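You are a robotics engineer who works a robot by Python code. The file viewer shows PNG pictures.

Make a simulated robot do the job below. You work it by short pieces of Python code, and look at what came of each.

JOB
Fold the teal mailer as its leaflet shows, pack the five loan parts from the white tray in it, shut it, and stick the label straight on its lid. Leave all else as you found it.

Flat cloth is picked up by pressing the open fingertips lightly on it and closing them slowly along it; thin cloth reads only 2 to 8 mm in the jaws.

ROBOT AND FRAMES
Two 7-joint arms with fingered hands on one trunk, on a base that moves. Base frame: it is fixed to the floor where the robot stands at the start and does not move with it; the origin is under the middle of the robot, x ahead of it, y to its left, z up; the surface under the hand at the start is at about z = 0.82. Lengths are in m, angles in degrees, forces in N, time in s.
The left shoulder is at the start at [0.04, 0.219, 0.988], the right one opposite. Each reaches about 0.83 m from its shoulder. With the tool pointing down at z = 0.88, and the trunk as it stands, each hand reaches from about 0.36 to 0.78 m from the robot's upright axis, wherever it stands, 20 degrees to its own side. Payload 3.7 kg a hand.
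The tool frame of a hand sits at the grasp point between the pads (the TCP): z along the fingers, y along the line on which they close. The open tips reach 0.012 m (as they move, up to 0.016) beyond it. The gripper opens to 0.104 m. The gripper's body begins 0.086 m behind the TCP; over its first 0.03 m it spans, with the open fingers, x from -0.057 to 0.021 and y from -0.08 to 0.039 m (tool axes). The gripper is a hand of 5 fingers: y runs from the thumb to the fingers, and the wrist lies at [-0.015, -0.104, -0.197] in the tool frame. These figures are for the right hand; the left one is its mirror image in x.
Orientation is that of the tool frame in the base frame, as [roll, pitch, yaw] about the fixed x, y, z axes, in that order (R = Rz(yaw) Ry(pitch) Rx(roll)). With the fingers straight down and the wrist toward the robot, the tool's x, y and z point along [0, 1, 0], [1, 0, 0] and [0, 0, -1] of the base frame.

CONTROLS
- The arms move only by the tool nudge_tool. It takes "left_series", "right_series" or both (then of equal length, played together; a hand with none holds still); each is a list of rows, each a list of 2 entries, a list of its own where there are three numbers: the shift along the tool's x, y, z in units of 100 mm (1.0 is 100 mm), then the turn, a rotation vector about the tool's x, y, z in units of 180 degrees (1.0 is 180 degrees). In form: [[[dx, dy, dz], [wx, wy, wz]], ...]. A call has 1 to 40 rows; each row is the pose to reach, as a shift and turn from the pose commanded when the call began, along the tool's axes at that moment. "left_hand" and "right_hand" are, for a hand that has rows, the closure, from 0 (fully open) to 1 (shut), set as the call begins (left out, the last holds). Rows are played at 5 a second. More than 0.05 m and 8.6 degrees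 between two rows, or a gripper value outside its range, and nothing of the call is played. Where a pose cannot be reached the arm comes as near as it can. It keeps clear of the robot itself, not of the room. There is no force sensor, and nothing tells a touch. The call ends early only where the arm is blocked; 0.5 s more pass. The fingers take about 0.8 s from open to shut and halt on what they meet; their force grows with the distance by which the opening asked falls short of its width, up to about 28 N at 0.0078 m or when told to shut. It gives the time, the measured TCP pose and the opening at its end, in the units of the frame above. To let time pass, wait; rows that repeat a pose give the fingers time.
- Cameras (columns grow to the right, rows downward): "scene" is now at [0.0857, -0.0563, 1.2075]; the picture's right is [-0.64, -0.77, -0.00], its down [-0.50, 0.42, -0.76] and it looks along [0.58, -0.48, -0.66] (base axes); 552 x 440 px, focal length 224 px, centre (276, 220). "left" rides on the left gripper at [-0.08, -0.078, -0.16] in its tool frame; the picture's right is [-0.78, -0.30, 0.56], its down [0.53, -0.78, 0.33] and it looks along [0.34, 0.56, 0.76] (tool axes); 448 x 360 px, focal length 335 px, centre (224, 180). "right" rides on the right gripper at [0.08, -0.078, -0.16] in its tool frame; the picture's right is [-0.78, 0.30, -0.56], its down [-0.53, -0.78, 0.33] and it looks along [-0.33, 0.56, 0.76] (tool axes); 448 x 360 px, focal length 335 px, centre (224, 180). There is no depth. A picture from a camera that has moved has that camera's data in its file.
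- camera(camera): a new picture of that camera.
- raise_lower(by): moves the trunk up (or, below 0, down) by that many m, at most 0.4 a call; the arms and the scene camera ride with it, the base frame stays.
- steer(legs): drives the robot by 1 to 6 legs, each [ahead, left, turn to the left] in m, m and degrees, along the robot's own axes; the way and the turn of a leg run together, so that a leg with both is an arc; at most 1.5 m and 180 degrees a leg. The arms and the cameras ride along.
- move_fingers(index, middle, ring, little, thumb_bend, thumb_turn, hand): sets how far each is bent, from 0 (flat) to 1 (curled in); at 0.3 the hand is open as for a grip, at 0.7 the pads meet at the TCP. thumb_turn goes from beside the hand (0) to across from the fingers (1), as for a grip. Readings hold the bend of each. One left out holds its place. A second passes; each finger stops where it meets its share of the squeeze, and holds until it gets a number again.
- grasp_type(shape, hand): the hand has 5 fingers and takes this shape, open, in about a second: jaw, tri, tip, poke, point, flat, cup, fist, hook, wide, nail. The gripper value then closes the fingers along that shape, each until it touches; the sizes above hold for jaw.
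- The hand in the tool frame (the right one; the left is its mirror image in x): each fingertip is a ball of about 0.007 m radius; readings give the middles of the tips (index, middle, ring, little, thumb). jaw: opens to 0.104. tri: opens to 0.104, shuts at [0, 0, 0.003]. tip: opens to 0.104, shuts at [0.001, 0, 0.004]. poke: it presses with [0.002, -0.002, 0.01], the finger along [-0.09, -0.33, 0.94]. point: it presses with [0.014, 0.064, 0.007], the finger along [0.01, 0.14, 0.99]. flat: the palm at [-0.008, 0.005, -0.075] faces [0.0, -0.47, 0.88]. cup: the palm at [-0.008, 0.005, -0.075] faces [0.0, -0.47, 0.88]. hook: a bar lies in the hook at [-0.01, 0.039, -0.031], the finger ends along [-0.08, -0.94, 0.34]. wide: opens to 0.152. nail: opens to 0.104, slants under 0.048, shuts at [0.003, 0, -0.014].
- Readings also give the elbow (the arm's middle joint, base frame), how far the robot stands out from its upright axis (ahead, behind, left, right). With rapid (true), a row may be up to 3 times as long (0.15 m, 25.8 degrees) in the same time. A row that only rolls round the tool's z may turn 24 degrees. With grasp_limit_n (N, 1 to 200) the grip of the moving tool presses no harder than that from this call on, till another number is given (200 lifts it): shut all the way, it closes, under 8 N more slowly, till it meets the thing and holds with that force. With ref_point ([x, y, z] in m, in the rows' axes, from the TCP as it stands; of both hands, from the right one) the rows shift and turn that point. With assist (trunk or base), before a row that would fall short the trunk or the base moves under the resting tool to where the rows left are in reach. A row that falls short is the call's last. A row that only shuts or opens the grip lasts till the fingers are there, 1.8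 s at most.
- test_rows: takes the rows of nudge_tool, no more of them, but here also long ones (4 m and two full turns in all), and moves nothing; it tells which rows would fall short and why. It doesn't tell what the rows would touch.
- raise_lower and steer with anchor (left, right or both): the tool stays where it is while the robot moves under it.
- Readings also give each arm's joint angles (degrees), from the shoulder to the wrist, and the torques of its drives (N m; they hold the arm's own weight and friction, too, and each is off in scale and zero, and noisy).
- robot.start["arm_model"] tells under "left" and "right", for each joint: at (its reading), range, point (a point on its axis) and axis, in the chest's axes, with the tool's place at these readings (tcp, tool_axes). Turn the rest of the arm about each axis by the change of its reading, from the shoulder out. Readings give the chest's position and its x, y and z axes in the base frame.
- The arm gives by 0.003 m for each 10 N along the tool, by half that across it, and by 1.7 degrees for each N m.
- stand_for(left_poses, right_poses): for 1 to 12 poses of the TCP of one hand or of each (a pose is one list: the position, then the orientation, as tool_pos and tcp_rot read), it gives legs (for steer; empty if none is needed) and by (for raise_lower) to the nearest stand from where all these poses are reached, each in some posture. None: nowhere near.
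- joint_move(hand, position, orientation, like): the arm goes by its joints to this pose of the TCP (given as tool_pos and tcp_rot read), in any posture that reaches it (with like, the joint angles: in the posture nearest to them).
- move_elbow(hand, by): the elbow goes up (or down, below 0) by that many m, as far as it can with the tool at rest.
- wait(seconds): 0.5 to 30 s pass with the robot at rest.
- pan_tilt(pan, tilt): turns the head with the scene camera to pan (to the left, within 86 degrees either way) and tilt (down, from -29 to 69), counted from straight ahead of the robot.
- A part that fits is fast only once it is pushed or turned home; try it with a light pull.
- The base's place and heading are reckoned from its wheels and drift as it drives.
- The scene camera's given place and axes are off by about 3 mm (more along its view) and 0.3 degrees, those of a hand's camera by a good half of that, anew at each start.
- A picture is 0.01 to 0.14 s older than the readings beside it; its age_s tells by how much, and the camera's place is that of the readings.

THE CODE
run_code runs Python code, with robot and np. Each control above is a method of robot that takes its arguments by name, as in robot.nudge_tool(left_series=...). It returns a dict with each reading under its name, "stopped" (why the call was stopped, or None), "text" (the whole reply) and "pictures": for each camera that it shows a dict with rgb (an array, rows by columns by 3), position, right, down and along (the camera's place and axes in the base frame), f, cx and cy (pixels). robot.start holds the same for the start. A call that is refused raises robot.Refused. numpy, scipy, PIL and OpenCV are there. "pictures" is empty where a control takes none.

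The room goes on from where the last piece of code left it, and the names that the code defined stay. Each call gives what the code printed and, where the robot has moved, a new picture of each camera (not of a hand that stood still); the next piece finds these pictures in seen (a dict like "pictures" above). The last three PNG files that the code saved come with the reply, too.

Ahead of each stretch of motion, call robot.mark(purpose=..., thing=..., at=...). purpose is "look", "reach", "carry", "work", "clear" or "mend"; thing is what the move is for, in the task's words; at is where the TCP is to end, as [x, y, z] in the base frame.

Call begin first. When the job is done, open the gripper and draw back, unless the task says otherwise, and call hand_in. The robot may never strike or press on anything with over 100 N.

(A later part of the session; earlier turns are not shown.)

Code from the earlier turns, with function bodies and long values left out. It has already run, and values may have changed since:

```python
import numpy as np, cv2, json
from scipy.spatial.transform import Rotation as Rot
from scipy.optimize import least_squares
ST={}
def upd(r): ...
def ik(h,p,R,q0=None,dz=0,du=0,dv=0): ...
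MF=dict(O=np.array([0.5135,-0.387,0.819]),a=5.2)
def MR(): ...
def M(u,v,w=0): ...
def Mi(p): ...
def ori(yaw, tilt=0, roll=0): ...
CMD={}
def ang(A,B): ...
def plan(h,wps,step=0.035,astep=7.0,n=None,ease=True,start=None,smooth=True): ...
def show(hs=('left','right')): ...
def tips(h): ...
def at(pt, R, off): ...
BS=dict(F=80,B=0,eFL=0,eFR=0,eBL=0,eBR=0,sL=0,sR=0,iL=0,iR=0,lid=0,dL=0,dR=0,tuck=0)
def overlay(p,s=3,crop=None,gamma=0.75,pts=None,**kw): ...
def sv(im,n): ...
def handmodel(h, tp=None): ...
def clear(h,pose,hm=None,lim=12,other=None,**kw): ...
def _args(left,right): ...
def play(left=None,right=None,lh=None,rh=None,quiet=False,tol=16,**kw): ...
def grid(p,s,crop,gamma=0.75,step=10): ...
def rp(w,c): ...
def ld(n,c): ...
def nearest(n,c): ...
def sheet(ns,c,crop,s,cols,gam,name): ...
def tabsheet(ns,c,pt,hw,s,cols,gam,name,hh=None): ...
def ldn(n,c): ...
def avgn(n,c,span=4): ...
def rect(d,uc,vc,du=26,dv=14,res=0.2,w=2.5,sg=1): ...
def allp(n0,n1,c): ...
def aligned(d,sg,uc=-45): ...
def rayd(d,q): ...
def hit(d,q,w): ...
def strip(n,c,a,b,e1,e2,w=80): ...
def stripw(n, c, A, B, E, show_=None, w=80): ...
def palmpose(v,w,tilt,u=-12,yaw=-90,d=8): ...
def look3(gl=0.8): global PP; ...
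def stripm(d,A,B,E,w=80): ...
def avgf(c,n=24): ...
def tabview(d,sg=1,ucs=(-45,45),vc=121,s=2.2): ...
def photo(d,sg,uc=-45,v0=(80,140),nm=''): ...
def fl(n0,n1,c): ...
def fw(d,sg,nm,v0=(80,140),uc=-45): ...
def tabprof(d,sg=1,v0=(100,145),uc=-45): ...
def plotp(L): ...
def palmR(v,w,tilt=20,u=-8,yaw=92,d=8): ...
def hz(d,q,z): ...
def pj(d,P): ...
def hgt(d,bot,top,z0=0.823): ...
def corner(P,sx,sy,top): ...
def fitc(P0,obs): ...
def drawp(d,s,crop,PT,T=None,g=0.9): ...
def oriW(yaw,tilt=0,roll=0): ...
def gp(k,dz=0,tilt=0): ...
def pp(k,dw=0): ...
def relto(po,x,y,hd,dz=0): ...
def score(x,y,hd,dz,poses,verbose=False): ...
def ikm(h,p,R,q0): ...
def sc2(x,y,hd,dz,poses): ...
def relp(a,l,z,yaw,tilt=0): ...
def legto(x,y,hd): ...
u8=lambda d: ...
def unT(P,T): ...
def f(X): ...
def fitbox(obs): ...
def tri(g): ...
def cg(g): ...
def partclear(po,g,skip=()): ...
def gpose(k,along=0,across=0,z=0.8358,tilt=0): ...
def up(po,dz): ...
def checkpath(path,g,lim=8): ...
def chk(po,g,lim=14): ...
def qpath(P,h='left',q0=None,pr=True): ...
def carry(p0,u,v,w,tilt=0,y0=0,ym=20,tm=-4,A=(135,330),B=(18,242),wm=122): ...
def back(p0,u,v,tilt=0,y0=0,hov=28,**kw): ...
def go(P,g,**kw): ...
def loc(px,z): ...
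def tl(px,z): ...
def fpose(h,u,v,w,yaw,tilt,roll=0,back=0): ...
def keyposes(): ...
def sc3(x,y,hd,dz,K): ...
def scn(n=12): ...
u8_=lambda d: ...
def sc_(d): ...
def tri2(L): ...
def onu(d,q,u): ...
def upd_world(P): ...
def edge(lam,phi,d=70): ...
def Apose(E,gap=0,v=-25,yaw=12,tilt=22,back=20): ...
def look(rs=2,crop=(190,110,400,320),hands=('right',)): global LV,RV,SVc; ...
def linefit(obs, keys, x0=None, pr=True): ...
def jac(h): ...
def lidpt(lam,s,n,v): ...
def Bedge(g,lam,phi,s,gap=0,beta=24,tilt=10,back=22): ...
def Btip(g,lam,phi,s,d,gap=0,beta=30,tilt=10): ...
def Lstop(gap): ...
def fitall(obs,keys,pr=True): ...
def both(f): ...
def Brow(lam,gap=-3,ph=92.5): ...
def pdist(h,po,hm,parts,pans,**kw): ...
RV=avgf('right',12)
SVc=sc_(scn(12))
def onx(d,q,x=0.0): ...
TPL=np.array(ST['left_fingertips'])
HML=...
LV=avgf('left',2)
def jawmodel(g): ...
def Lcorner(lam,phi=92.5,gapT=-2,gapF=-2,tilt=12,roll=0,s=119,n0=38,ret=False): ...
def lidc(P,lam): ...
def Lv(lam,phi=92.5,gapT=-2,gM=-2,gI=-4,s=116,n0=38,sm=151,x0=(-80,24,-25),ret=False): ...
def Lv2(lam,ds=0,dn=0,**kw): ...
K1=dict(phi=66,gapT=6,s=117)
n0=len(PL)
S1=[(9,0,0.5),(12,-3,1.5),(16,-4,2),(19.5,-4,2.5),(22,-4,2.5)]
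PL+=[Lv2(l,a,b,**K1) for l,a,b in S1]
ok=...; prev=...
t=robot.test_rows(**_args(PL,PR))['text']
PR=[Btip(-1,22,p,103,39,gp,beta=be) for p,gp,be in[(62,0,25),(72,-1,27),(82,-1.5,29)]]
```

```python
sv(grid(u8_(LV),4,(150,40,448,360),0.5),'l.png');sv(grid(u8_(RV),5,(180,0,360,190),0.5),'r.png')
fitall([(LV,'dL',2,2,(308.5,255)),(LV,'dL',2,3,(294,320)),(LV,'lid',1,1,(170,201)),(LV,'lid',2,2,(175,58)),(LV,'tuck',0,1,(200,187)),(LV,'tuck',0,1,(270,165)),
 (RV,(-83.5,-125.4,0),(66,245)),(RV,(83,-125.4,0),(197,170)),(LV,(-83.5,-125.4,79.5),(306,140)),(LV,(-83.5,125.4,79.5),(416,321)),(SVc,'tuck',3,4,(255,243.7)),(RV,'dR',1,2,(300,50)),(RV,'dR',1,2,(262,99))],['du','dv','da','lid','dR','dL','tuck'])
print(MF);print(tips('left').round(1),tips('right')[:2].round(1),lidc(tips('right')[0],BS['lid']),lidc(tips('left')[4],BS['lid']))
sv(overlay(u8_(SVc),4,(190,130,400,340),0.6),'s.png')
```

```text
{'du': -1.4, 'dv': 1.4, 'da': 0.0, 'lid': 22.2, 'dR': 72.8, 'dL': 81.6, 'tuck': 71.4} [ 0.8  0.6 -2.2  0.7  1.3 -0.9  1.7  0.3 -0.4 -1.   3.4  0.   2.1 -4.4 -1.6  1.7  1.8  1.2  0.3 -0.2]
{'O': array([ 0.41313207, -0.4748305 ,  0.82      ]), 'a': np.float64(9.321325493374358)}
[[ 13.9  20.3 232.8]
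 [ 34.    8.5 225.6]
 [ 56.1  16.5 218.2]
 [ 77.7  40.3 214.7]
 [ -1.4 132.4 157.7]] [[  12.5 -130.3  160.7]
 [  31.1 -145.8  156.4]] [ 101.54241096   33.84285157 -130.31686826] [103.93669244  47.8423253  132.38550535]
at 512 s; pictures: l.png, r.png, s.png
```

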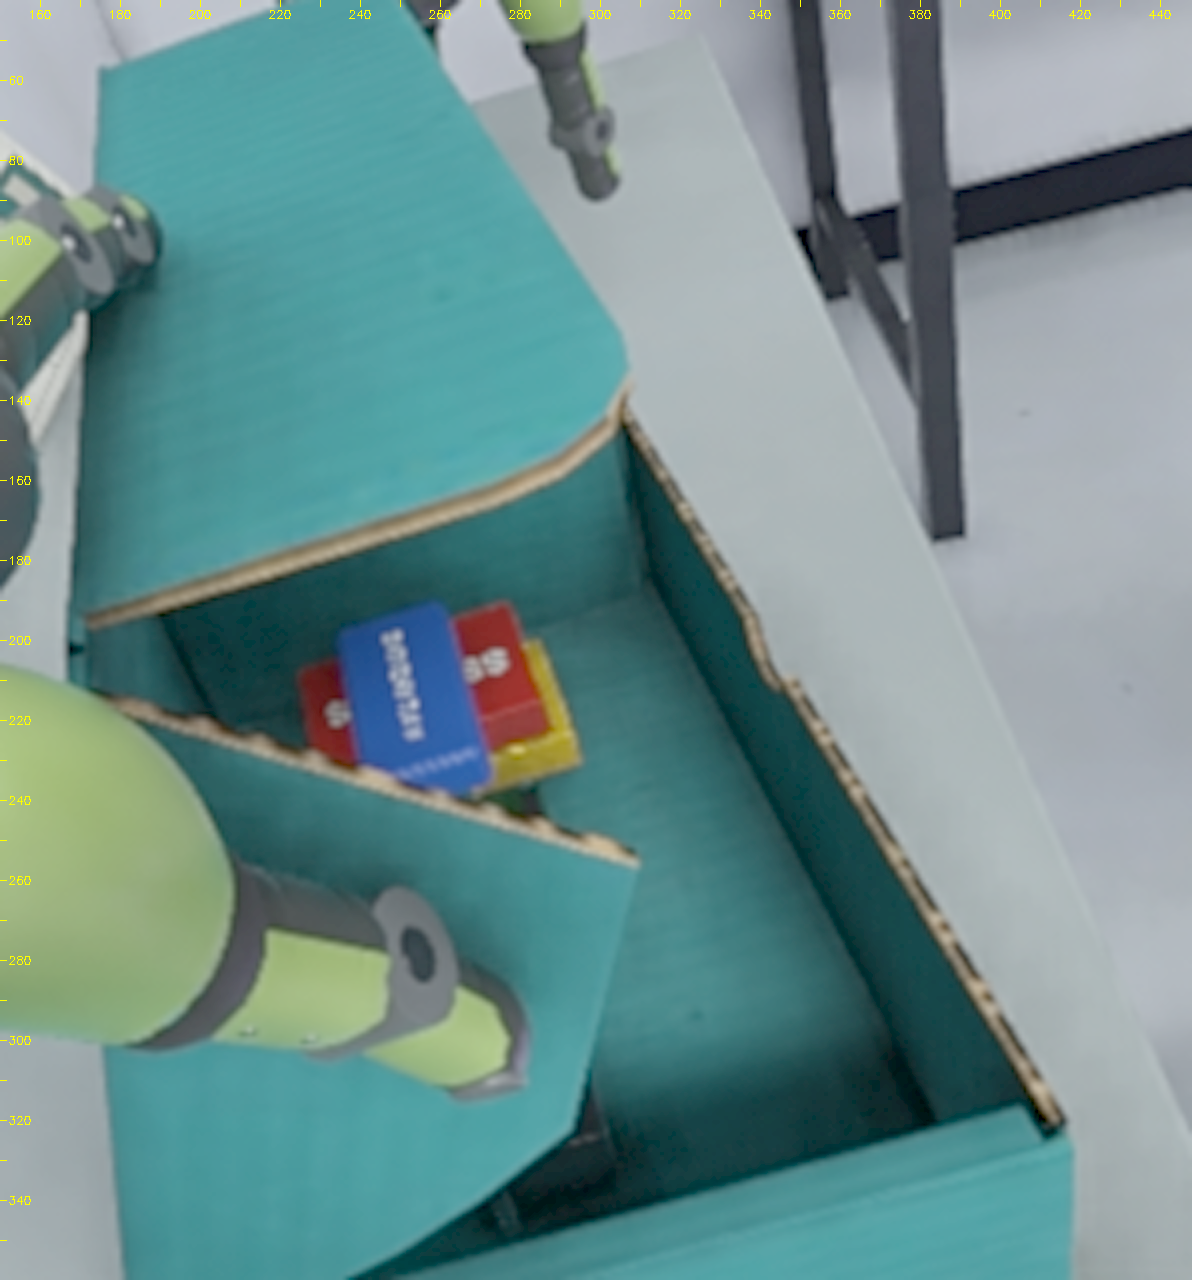

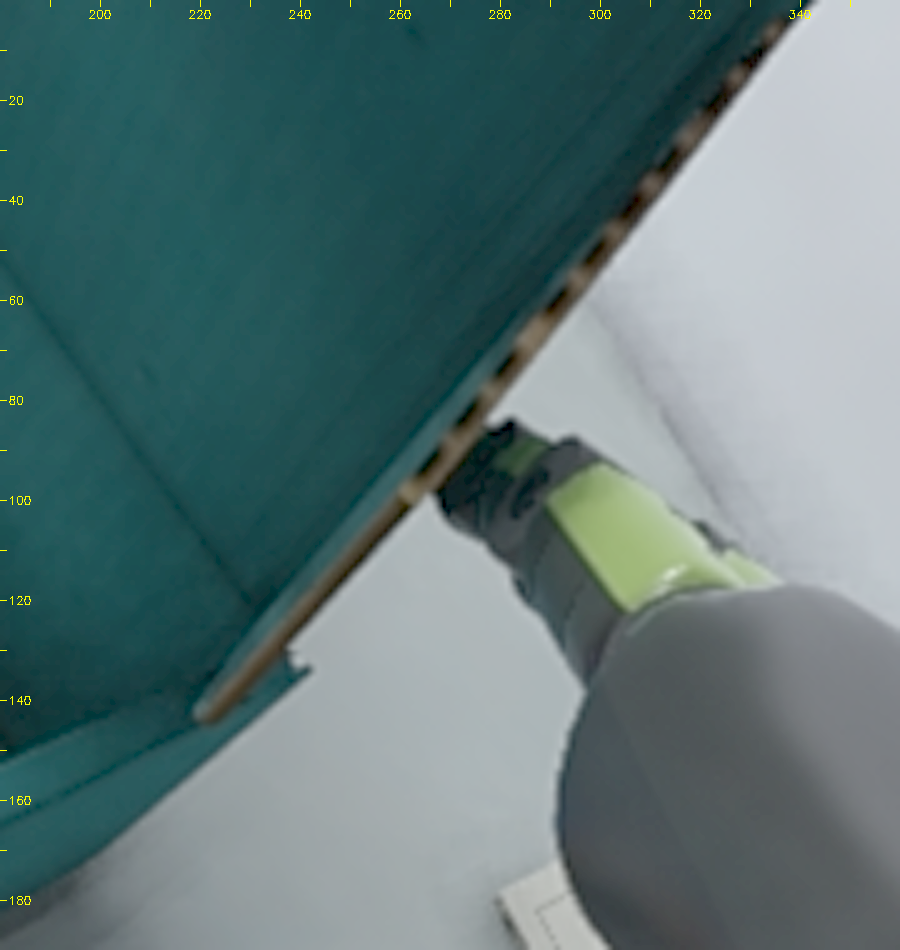

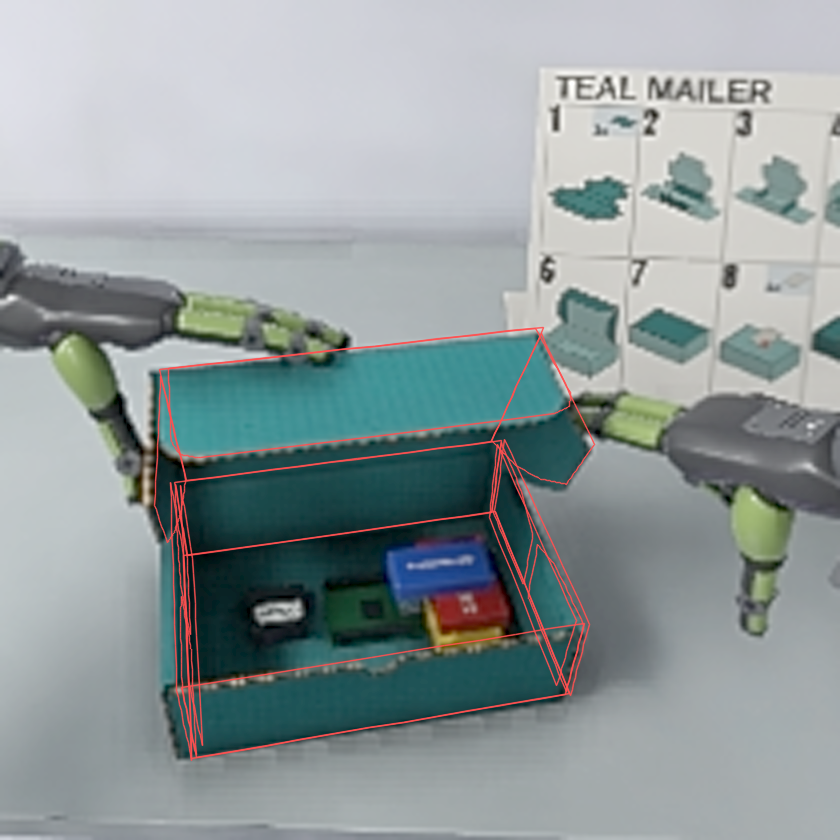

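```python
upd(robot.move_fingers(hand='left',thumb_bend=0.72));print(ST['left_fingertips'][4])
PR=[Btip(-1,22,p,103,41,gp,beta=be) for p,gp,be in[(85,-3,31),(93,-3.5,33)]]
play(right=PR);show(['left'])
BS.update(dR=93,dL=93);look(hands=('left','right'),crop=(190,130,400,340));print(tips('left').round(1),tips('right')[:2].round(1))
```

```text
[-0.007, -0.0467, 0.0038]
right M [ -63.3 -177.8  116.5] err [ 0.3 -2.8 -1.7] aerr 0.5 gap 0.1406 q [97.9, 63.7, -105.5, 116.5, 80.6, -34.2, 11.8] tq [12.01, -1.52, 7.62, 0.51, 0.04, 1.31, -0.04]
left M [  9.4  98.5 170.3] err [ 0.7 -1.7  1.3] aerr 0.4 gap 0.1393 q [77.7, 48.6, -74.8, 84.6, 134.8, -64.3, -43.8] tq [12.18, 1.65, 7.4, 2.97, 0.67, 0.12, -0.22]
[[ 19.5  13.9 237.4]
 [ 35.4   5.8 218.6]
 [ 56.9  13.8 212.6]
 [ 78.3  37.9 209.4]
 [ 10.6 139.9 149.7]] [[   7.1 -124.2  154.7]
 [  28.3 -133.6  154.5]]
at 517 s; pictures: scene, right, left, s.png, r.png, l.png
```

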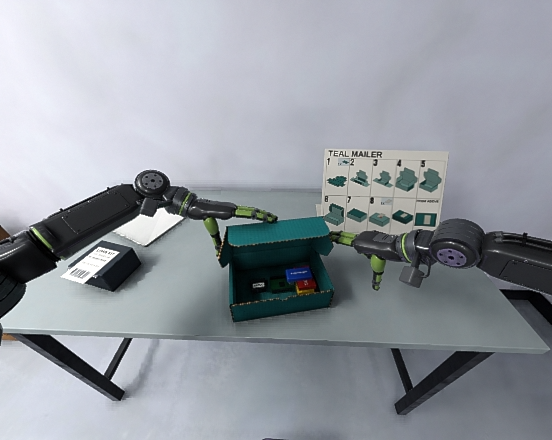

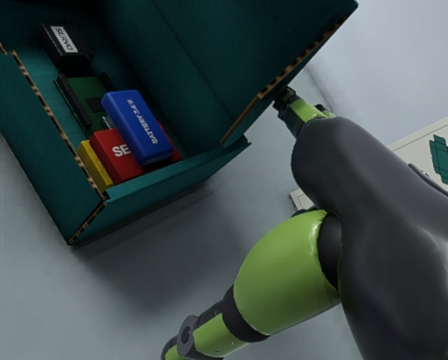

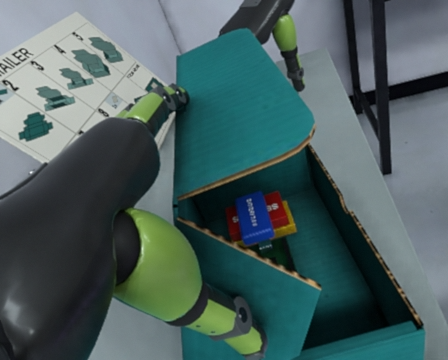

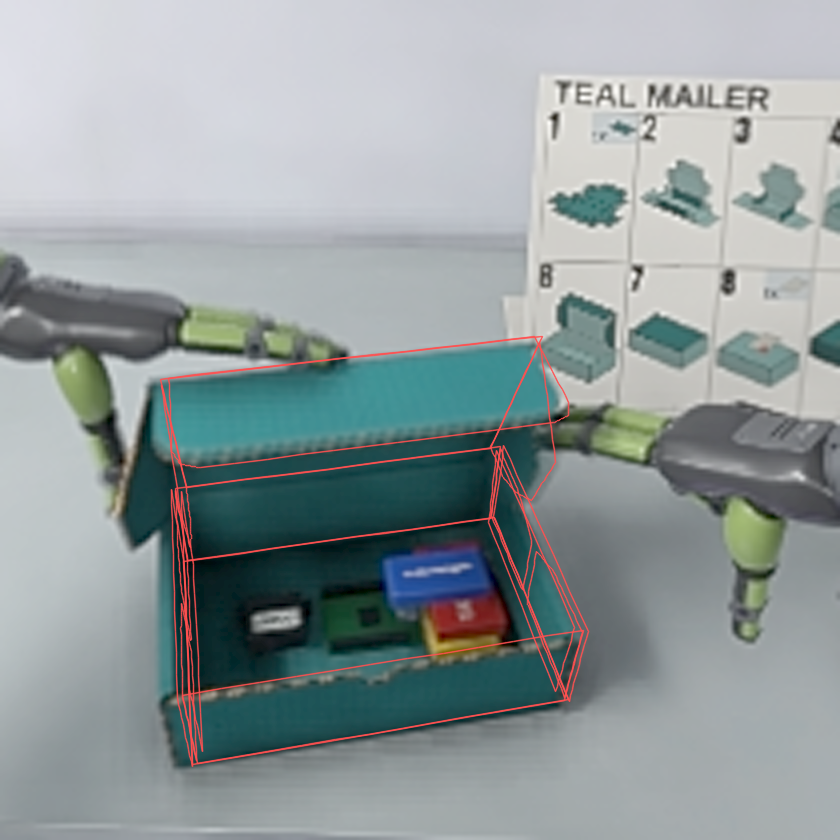

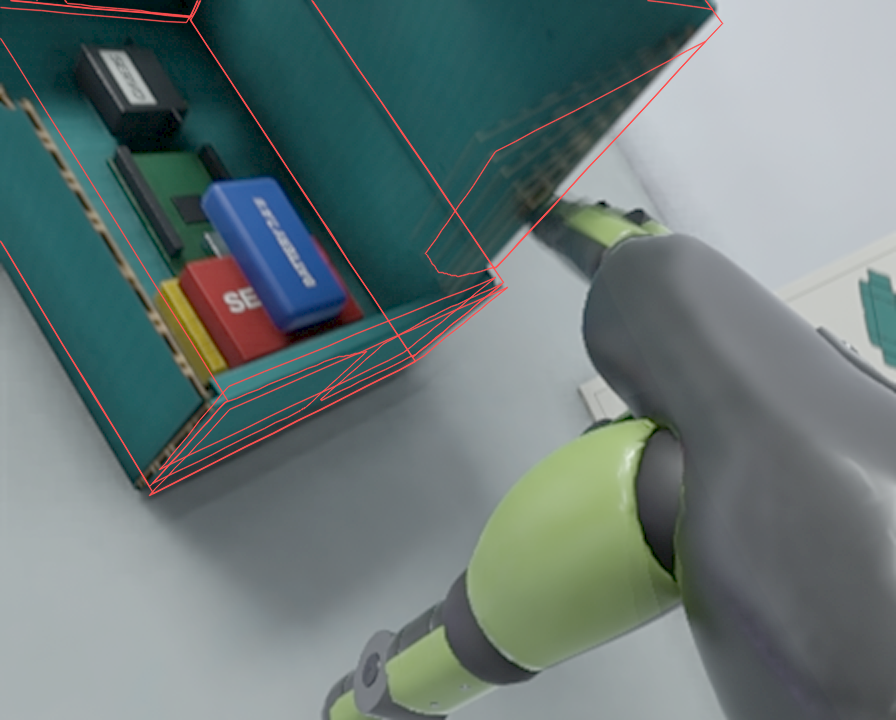

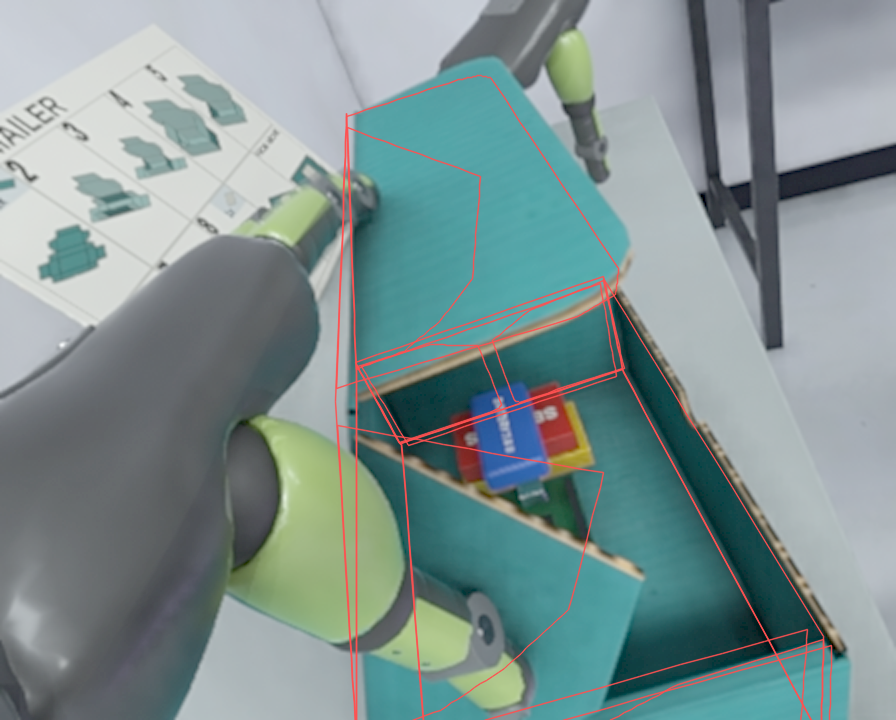

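```python
robot.mark(purpose='mend',thing="mailer's lid and dust flaps",at=(CMD['left'][0]+[0.012,0.006,0.06]).round(4).tolist())
cL=CMD['left'];dl=lambda u,v,w:MR()@np.array([u,v,w])/1000
Rl=ori(-78,30,-32)
PL=plan('left',[(cL[0]+dl(10,2,10),cL[1]),(cL[0]+dl(20,3,32),Rot.from_matrix([cL[1],Rl]).mean().as_matrix()),(cL[0]+dl(22,0,58),Rl)],n=5)
cR=CMD['right']
PR=plan('right',[(cR[0]+dl(6,-22,2),cR[1]),(cR[0]+dl(18,-42,14),ori(36,22))],n=5)
play(left=PL,right=PR)
upd(robot.grasp_type(shape='point',hand='right'));upd(robot.grasp_type(shape='tri',hand='left'))
print(ST['left_fingertips'],ST['left_bend']);print(ST['right_fingertips'],ST['right_bend'])
BS.update(lid=15,dR=60,dL=65,tuck=65);look(hands=('left','right'),crop=(190,130,400,340));print(tips('left').round(1),tips('right')[:2].round(1))
```

```text
left M [ 29.6  99.7 229.3] err [-1.2 -0.5  2.3] aerr 0.2 gap 0.1405 q [75.4, 46.7, -67.1, 76.0, 145.7, -68.9, -44.6] tq [12.55, 2.16, 7.71, 2.83, 1.13, 0.36, -0.18]
right M [ -45.7 -218.5  132. ] err [-0.2 -1.6 -0.2] aerr 0.6 gap 0.1433 q [90.6, 70.5, -99.4, 109.9, 106.6, -24.5, -22.9] tq [11.23, -0.02, 7.48, 0.05, 0.15, 1.06, 0.03]
[[-0.0086, 0.0579, 0.0038], [0.0095, 0.0587, 0.0039], [0.0244, -0.0083, -0.0543], [0.0359, -0.0091, -0.0591], [-0.0004, -0.0606, 0.0001]] [0.32, 0.3, 0.94, 0.95, 0.33, 0.97]
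[[0.0146, 0.0632, -0.0009], [-0.0091, -0.0068, -0.0572], [-0.0241, -0.0101, -0.0623], [-0.0368, -0.0106, -0.0665], [0.0182, 0.0306, -0.0277]] [0.29, 1.0, 1.0, 1.0, 0.99, 0.87]
[[ 30.7  49.3 259.6]
 [ 46.8  47.  251.6]
 [ 72.9 133.1 253.6]
 [ 85.  135.4 251.4]
 [ 18.1 150.7 198.9]] [[  -6.9 -172.6  156. ]
 [ -62.8 -241.9  182.7]]
at 522 s; pictures: scene, right, left, s.png, r.png, l.png
```

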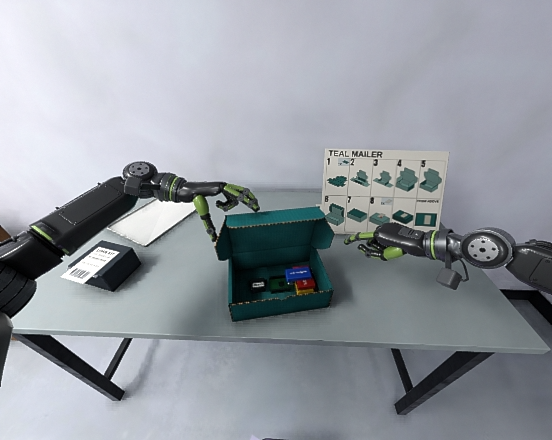

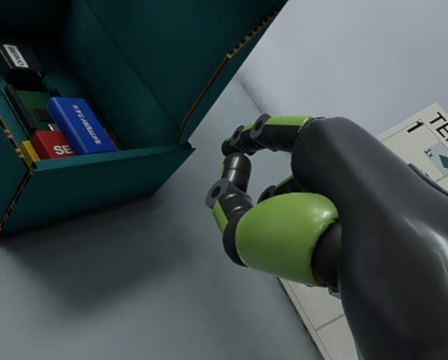

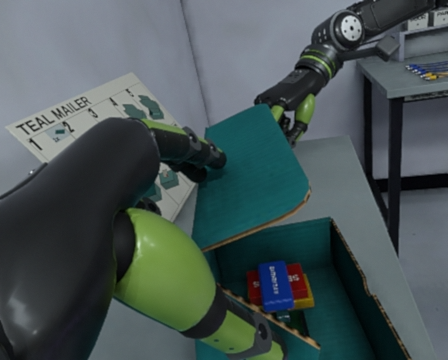

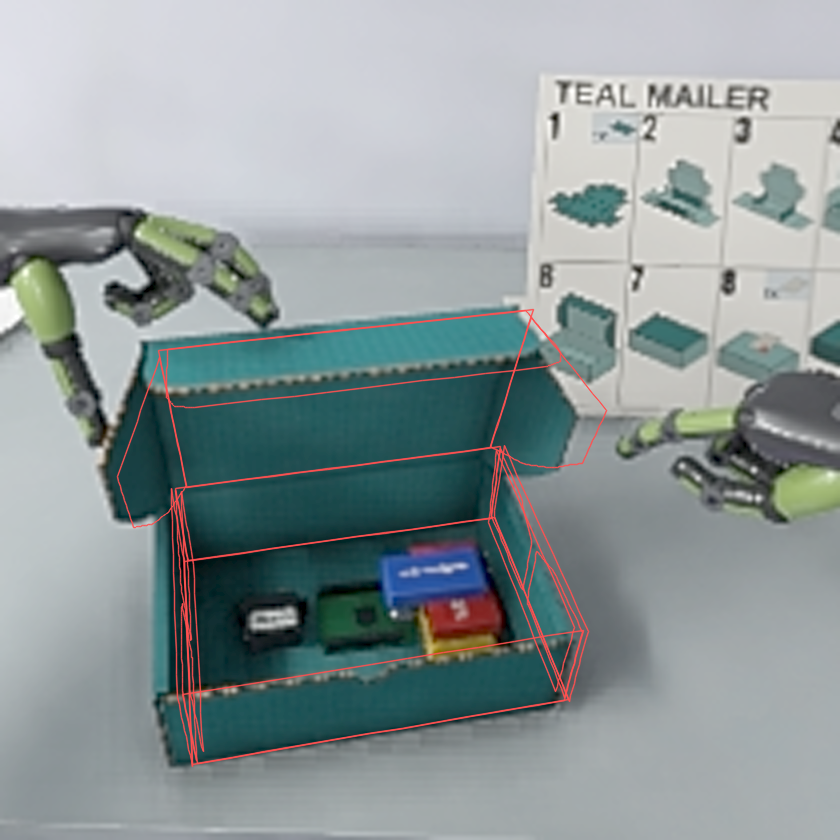

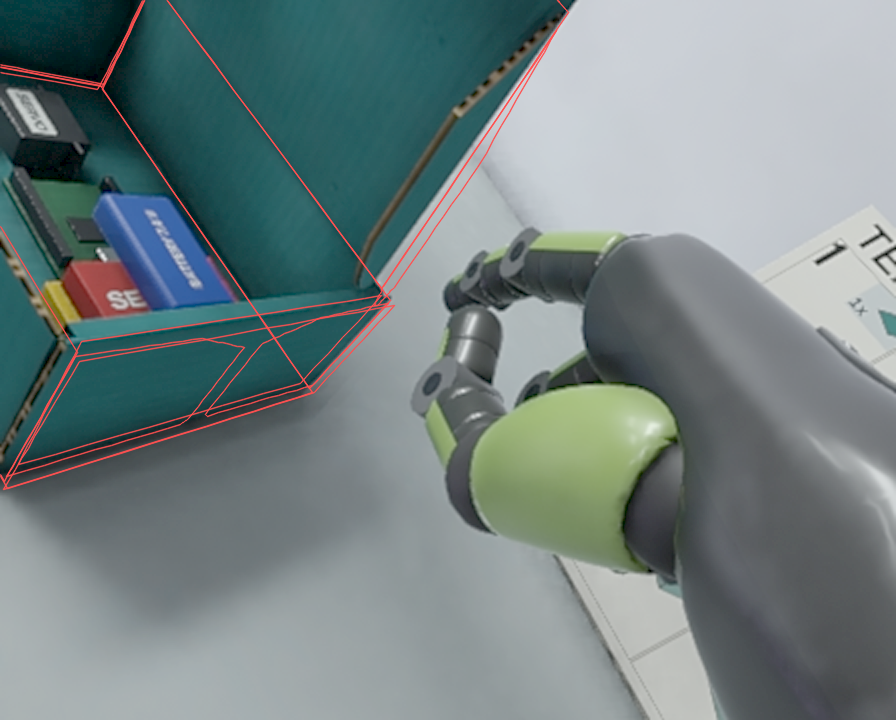

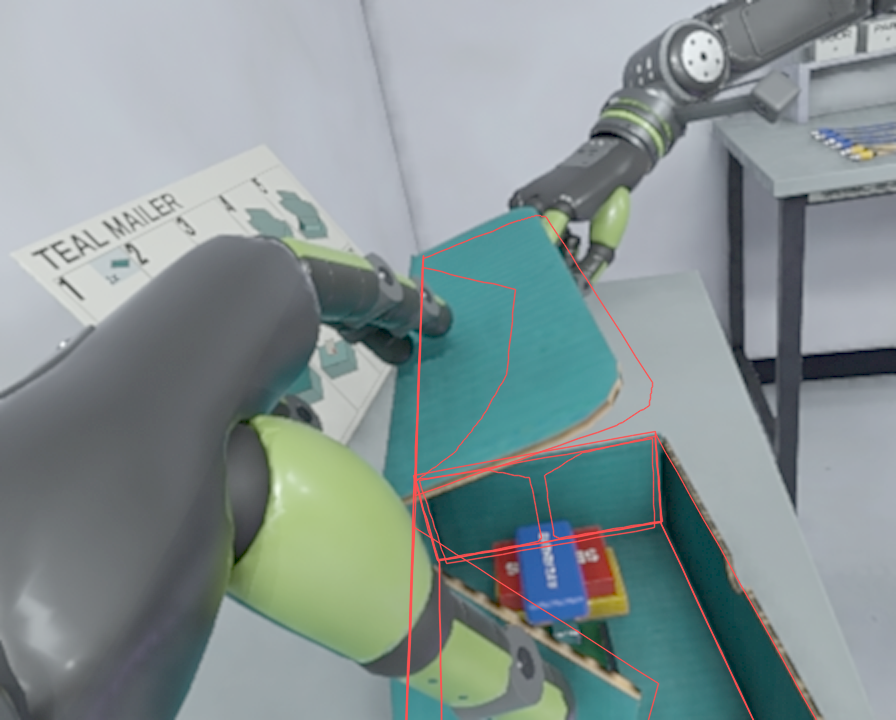

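```python
fitall([(LV,'dL',2,2,(320.5,347)),(LV,'lid',2,2,(205.5,128.5)),(LV,'lid',1,2,(193,235)),(LV,'tuck',0,1,(230,238.5)),(LV,'tuck',0,1,(280,219)),(LV,'tuck',3,4,(290,160)),
 (RV,(83,-125.4,0),(154,194)),(RV,(83,-125.4,0),(-83,-125.4,0),(0,236)),(RV,(-83.5,-125.4,79.5),(35,171)),(LV,(-83.5,-125.4,79.5),(330,217.5)),(SVc,'tuck',3,4,(255,225.3)),(RV,'dR',2,2,(228,57)),(RV,'dR',3,3,(183,123)),(SVc,(-83.5,125.4,0),(232,321.5)),(SVc,(-83.5,-125.4,0),(329.5,306))],['du','dv','da','lid','dR','dL','tuck'])
print(MF);look(hands=('left','right'),crop=(190,130,400,340));print(tips('left').round(1),tips('right').round(1))
```

```text
{'du': -0.6, 'dv': 7.8, 'da': -0.2, 'lid': 12.0, 'dR': 69.4, 'dL': 67.2, 'tuck': 64.0} [-1.3 -0.2 -1.9  1.1  1.4 -1.1 -0.2 -3.  -0.6 -1.6  0.7 -1.3  0.9 -0.9  0.7  1.1 -1.7  1.3  1.  -0.3  2.2  0.7  0.2  0.1]
{'O': array([ 0.41256072, -0.46699948,  0.82      ]), 'a': np.float64(9.090980639020643)}
[[ 29.9  41.6 259.6]
 [ 46.   39.4 251.6]
 [ 71.7 125.6 253.6]
 [ 83.8 127.9 251.4]
 [ 16.8 142.9 198.9]] [[  -6.9 -180.5  156. ]
 [ -62.5 -249.9  182.7]
 [ -57.7 -265.   186.3]
 [ -51.8 -276.4  190.1]
 [ -41.5 -201.1  169. ]]
at 522 s; pictures: s.png, r.png, l.png
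```

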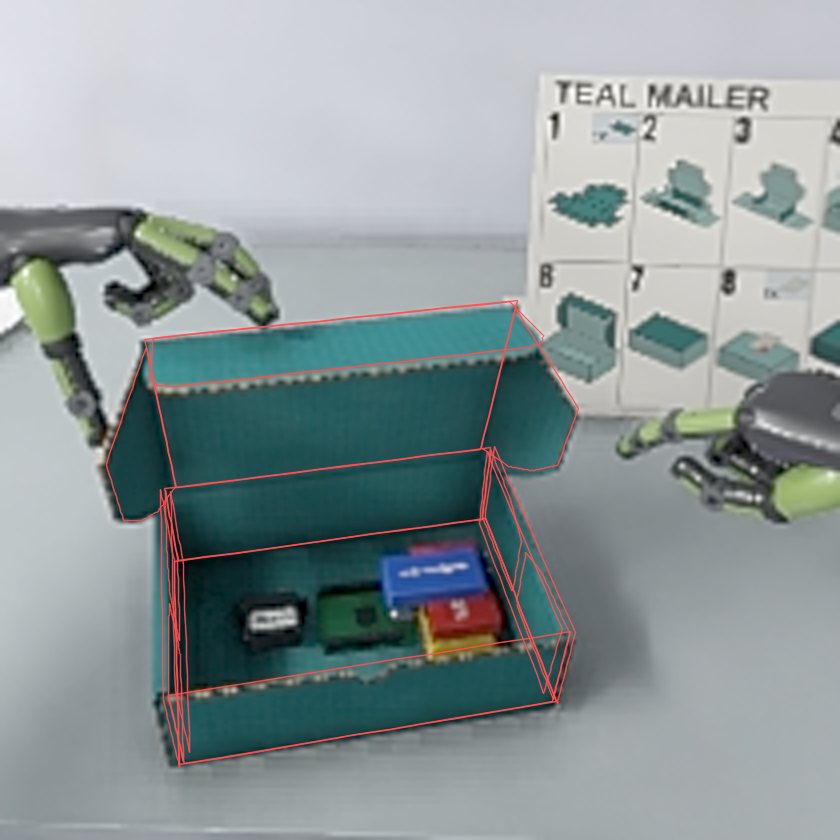

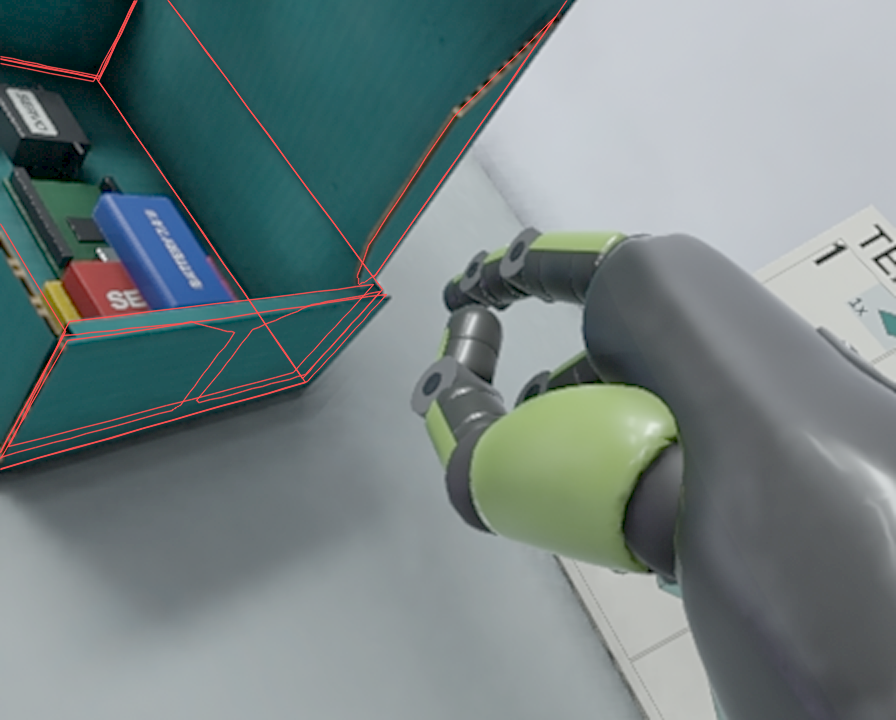

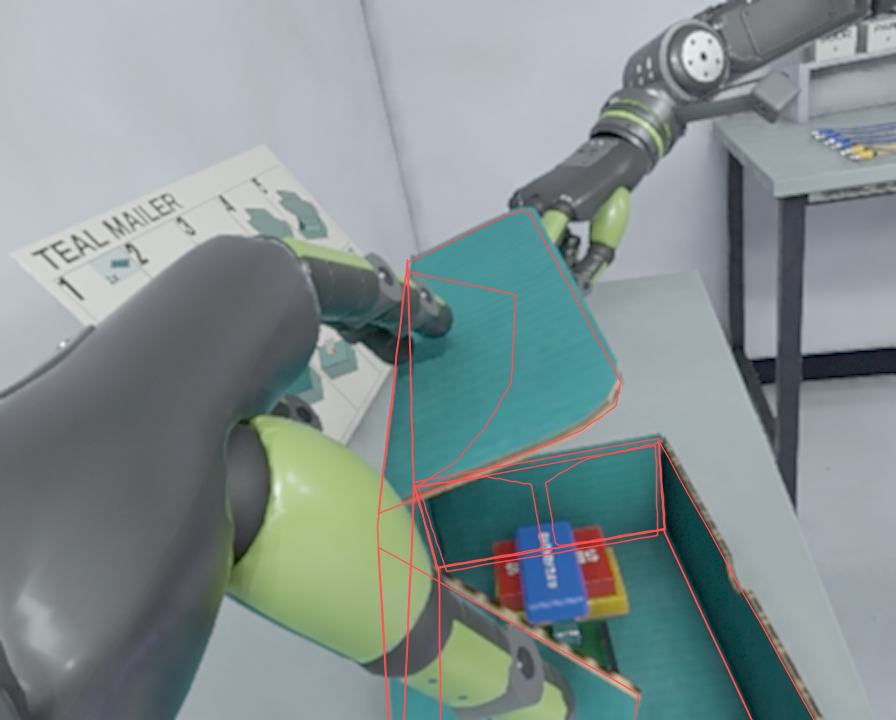

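```python
TT=np.array([[-0.0086,0.047,0.004],[0.0093,0.047,0.004],[0.0245,-0.008,-0.055],[0.036,-0.009,-0.06],[0,-0.048,0.0028]])
def withthumb(h,T,ch):
    n_,c_,r__=handmodel(h,T);keep=np.array([x!='th' for x in n_])
    ex=[(np.array(a)*(1-t)+np.array(b)*t,ra*(1-t)+rb*t,nm) for ((a,ra),(b,rb)),nm in zip(zip(ch[:-1],ch[1:]),['thb','thb','thp','th']) for t in np.linspace(0,1,6)[1:]]
    return ([x for x in n_ if x!='th']+[e[2] for e in ex],np.vstack([c_[keep],[e[0] for e in ex]]),np.r_[r__[keep],[e[1] for e in ex]])
HT=withthumb('left',TT,[((-5,-32,-102),19),((-2,-35,-76),16),((0,-39,-47),11),((0,-42.5,-18.5),9),((0,-48,2.8),7.8)])
TP=np.array(ST['right_fingertips']);HP=withthumb('right',TP,[((5,-32,-102),19),((12,-18,-72),16),((16,-8,-45),11),((18,10,-22),9),((18,31,-28),7.8)])
def Lw(lam,phi=93,gapT=-2,ds=0,dn=0,s=113,n0=38,sm=154,ret=False):
    p=np.radians(phi);o=9.2+gapT
    T=lidpt(lam,s,n0*np.sin(p)-o*np.cos(p),113+n0*np.cos(p)+o*np.sin(p))
    mk=lambda X:at(M(*T),ori(*X),TT[4]);tk=np.radians(65)
    def f(X):
        po=mk(X);m=lidc(Mi(po[0]+po[1]@TT[1]),lam);i=lidc(Mi(po[0]+po[1]@TT[0]),lam)
        return [-m[1]-8.4,m[0]-sm,(i[0]-159)*np.sin(tk)-i[1]*np.cos(tk)-8.4+1.5]
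    r=least_squares(f,(-75,35,-30));po=mk(r.x);d=lidpt(lam,ds,dn,0)-lidpt(lam,0,0,0);po=(po[0]+MR()@d/1000,po[1])
    return (po,r.x) if ret else po
def Rw(lam,phi=93,gap=-3,s=104,d=39,yaw=55,tilt=35):
    p=np.radians(phi);o=8.4+gap;P_=lidpt(lam,s,d*np.sin(p)-o*np.cos(p),-(113+d*np.cos(p)+o*np.sin(p)))
    return at(M(*P_),ori(yaw,tilt),TP[0])
for lam in(12,20,30,40,50,58):
    po,X=Lw(lam,ret=True);q,e,a=ik('left',*po);pr=Rw(lam);q2,e2,_=ik('right',*pr)
    print(lam,X.round(0),'idx',lidc(Mi(po[0]+po[1]@TT[0]),lam).round(0),'mid',lidc(Mi(po[0]+po[1]@TT[1]),lam).round(0),clear('left',po,HT,lim=7,lid=lam+.5,dL=93,dR=93),q.round(0),round(e))
    print('    R',clear('right',pr,HP,lim=9,lid=lam+.5,dL=93,dR=93),q2.round(0),round(e2))
```

```text
12 [-66.  36. -51.] idx [168.   3.  49.] mid [154.  -8.  46.] idx-lid 1, mid-lid 0, idx-tuck -1, mid-tuck 2, thp-dL 6, th-dL -2 [ 67.  42. -63.  67. 156. -71. -47.] 0
    R idx-dR -2 [ 62.  55. -66.  91. 135. -40. -66.] 0
20 [-72.  39. -42.] idx [168.   3.  49.] mid [154.  -8.  46.] idx-lid 1, mid-lid 0, idx-tuck -2, mid-tuck 2, thp-dL 6, th-dL -2 [ 65.  46. -63.  75. 154. -67. -53.] 0
    R idx-dR -2 [ 64.  57. -71.  93. 139. -37. -70.] 0
30 [-80.  42. -29.] idx [168.   3.  49.] mid [154.  -8.  46.] idx-lid 1, mid-lid 0, idx-tuck -2, mid-tuck 2, thp-dL 6, th-dL -2 [ 62.  50. -62.  85. 151. -62. -60.] 0
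    R idx-dR -2 [ 61.  59. -71.  96. 140. -35. -72.] 0
40 [-89.  42. -15.] idx [168.   3.  49.] mid [154.  -8.  46.] idx-lid 1, mid-lid 0, idx-tuck -1, mid-tuck 2, thp-dL 6, th-dL -2 [ 59.  53. -61.  93. 148. -56. -67.] 0
    R idx-dR -2 [ 58.  60. -70.  97. 141. -34. -75.] 0
50 [-98.  42.  -2.] idx [168.   3.  49.] mid [154.  -8.  46.] idx-lid 1, mid-lid 0, idx-tuck -1, mid-tuck 2, thp-dL 6, th-dL -2 [ 55.  56. -60.  99. 144. -51. -75.] 0
    R idx-dR -2 [ 54.  61. -69.  97. 142. -34. -78.] 0
58 [-105.   40.    8.] idx [168.   3.  49.] mid [154.  -8.  46.] idx-lid 1, mid-lid 0, idx-tuck -1, mid-tuck 2, thp-dL 6, th-dL -2 [ 52.  58. -59. 104. 141. -47. -81.] 0
    R idx-dR -2 [ 51.  60. -68.  97. 142. -34. -80.] 0
at 522 s; pictures: none, as the robot has not moved
```

```python
H_=dict(ds=5,dn=-2)
PL=plan('left',[Lw(12,67,5,ds=14,dn=-2),Lw(12,67,3,**H_)],astep=7);PR=plan('right',[Rw(12,69,14),Rw(12,69,3)],astep=7)
n=max(len(PL),len(PR));PL=plan('left',[Lw(12,67,5,ds=14,dn=-2),Lw(12,67,3,**H_)],n=n);PR=plan('right',[Rw(12,69,14),Rw(12,69,3)],n=n)
for i in range(n): print(clear('left',PL[i],HT,lim=4),'|',clear('right',PR[i],HP,lim=4))
for p,a,b in[(72,0,0),(80,-1,-1.5),(87,-2,-2.5),(93,-2.5,-3.5)]: PL.append(Lw(12,p,a,**H_));PR.append(Rw(12,p,b))
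robot.mark(purpose='work',thing="mailer's dust flaps",at=PR[-1][0].round(4).tolist())
play(left=PL,right=PR,lh=cg(80));BS.update(dR=93,dL=93);look(hands=('left','right'),crop=(190,130,400,340));print(tips('left').round(1),tips('right')[:1].round(1),ST['left_fingertips'])
```

```text
mid-lid 1, idx-tuck 4, mid-tuck -1, th-dL -1 | 
mid-lid 1, mid-tuck 0, th-dL 3 | 
mid-lid 2, mid-tuck 2 | 
mid-lid 4, mid-tuck 4 | 
mid-lid 1, idx-tuck 3, mid-tuck 1, th-dL 3 | idx-dR 3
left M [ 39.5  85.2 217.6] err [0.2 1.1 0.4] aerr 0.3 gap 0.079 q [59.7, 38.3, -47.0, 67.2, 143.9, -75.4, -40.0] tq [13.08, 3.17, 6.84, 4.87, 1.28, 0.6, -0.22]
right M [   5.  -167.2  135.9] err [ 0.2 -1.  -0.2] aerr 0.6 gap 0.0959 q [69.6, 56.4, -76.5, 91.3, 142.3, -36.2, -69.9] tq [13.11, 0.41, 7.62, 1.79, 0.7, 0.11, -0.01]
[[ 45.9  50.3 249.2]
 [ 59.   46.4 238. ]
 [ 87.5 121.8 225.6]
 [ 98.8 124.4 220.3]
 [ 21.8 120.6 186.4]] [[  24.7 -117.5  171. ]] [[-0.0088, 0.0466, 0.0034], [0.0088, 0.047, 0.0042], [0.0252, -0.0066, -0.055], [0.0367, -0.0081, -0.0604], [-0.0001, -0.0503, 0.0025]]
at 525 s; pictures: scene, right, left, s.png, r.png, l.png
```

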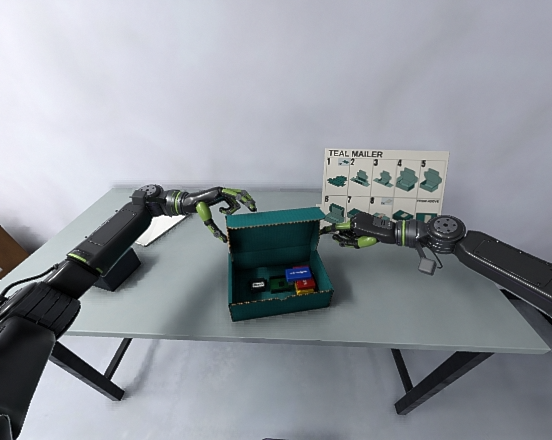

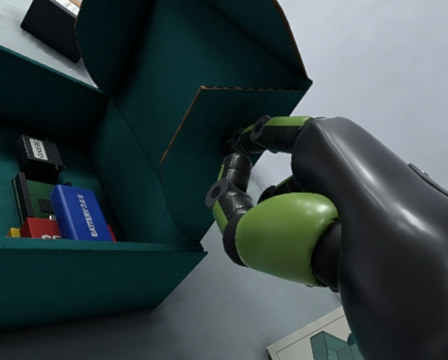

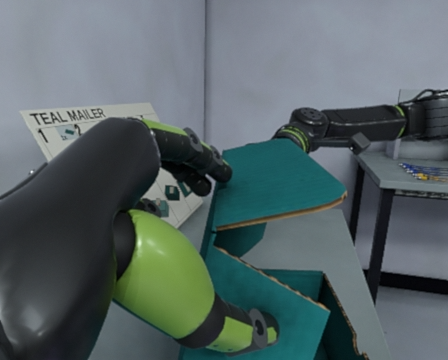

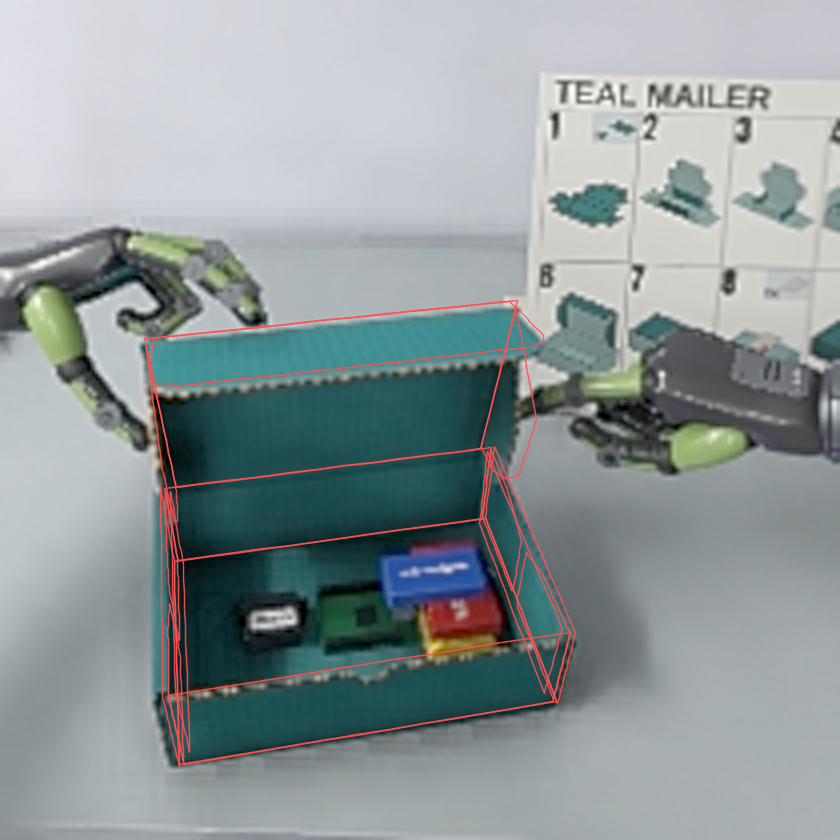

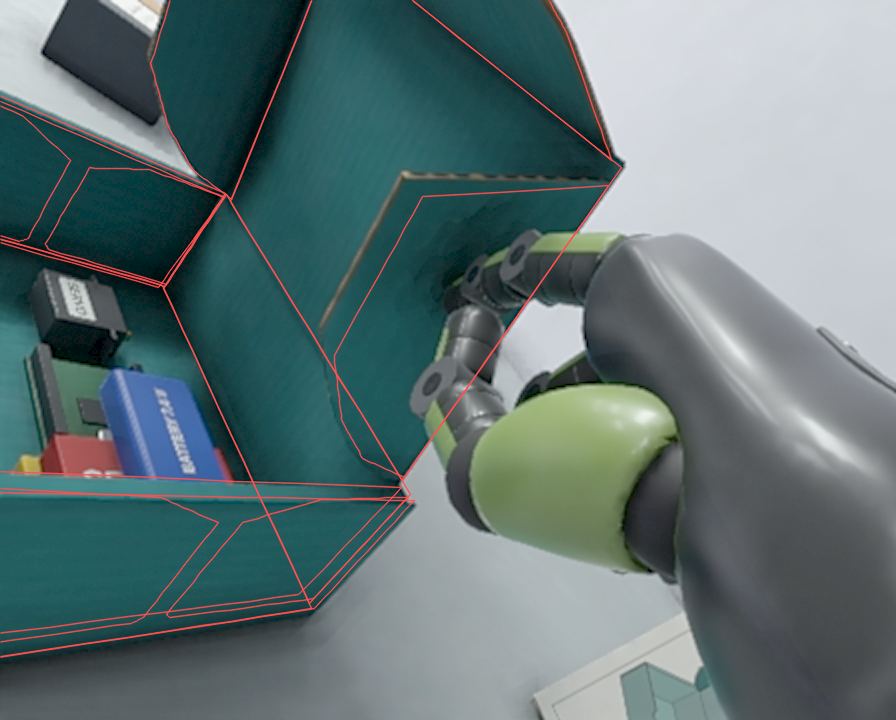

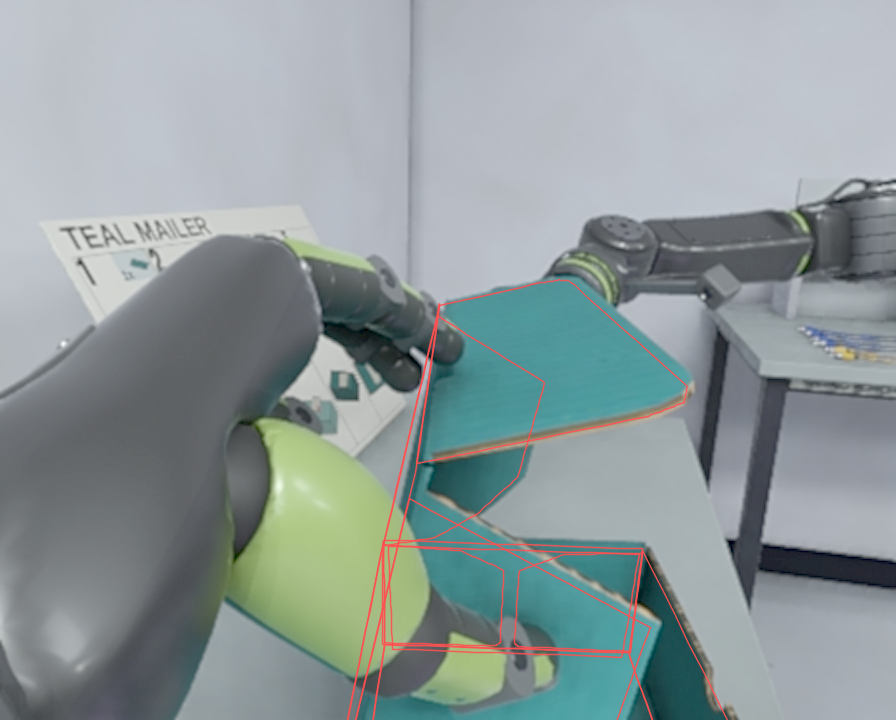

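```python
S=[(13,0,0.5),(17,-3,1.5),(22,-4,2),(27,-4,2),(32,-4,2),(37,-4,2)]
PL=[Lw(l,93,-2.5,ds=a,dn=b) for l,a,b in S];PR=[Rw(l,93,-1.5) for l,_,_ in S]
robot.mark(purpose='work',thing="mailer's lid",at=PL[-1][0].round(4).tolist())
play(left=PL,right=PR,tol=18);BS.update(lid=36,dR=96,dL=94,tuck=67);look(hands=('left','right'),crop=(190,130,400,340));print(tips('left').round(1),tips('right')[:1].round(1),ST['left_fingertips'])
```

```text
left M [-13.7  85.2 179. ] err [-1.   1.1  2.4] aerr 0.7 gap 0.081 q [49.3, 46.8, -43.4, 89.7, 136.9, -64.1, -57.3] tq [9.52, 4.21, 5.85, 2.67, -0.05, 0.59, -0.38]
right M [ -28.9 -168.6  102.2] err [ 0.4 -0.3  0.3] aerr 0.4 gap 0.0 q [61.8, 60.4, -74.1, 96.4, 143.7, -33.7, -75.4] tq [12.73, 2.28, 7.4, 1.38, 0.56, 0.2, 0.08]
[[-21.8  47.6 212.2]
 [ -4.8  46.5 206. ]
 [ 26.6 121.8 206.3]
 [ 39.1 124.4 206.3]
 [-16.7 118.4 144.3]] [[  -9.9 -118.2  139.2]] [[-0.0091, 0.0498, 0.0043], [0.0088, 0.047, 0.0042], [0.0252, -0.0066, -0.055], [0.0367, -0.0081, -0.0604], [-0.0004, -0.048, 0.003]]
at 526 s; pictures: scene, right, left, s.png, r.png, l.png
```

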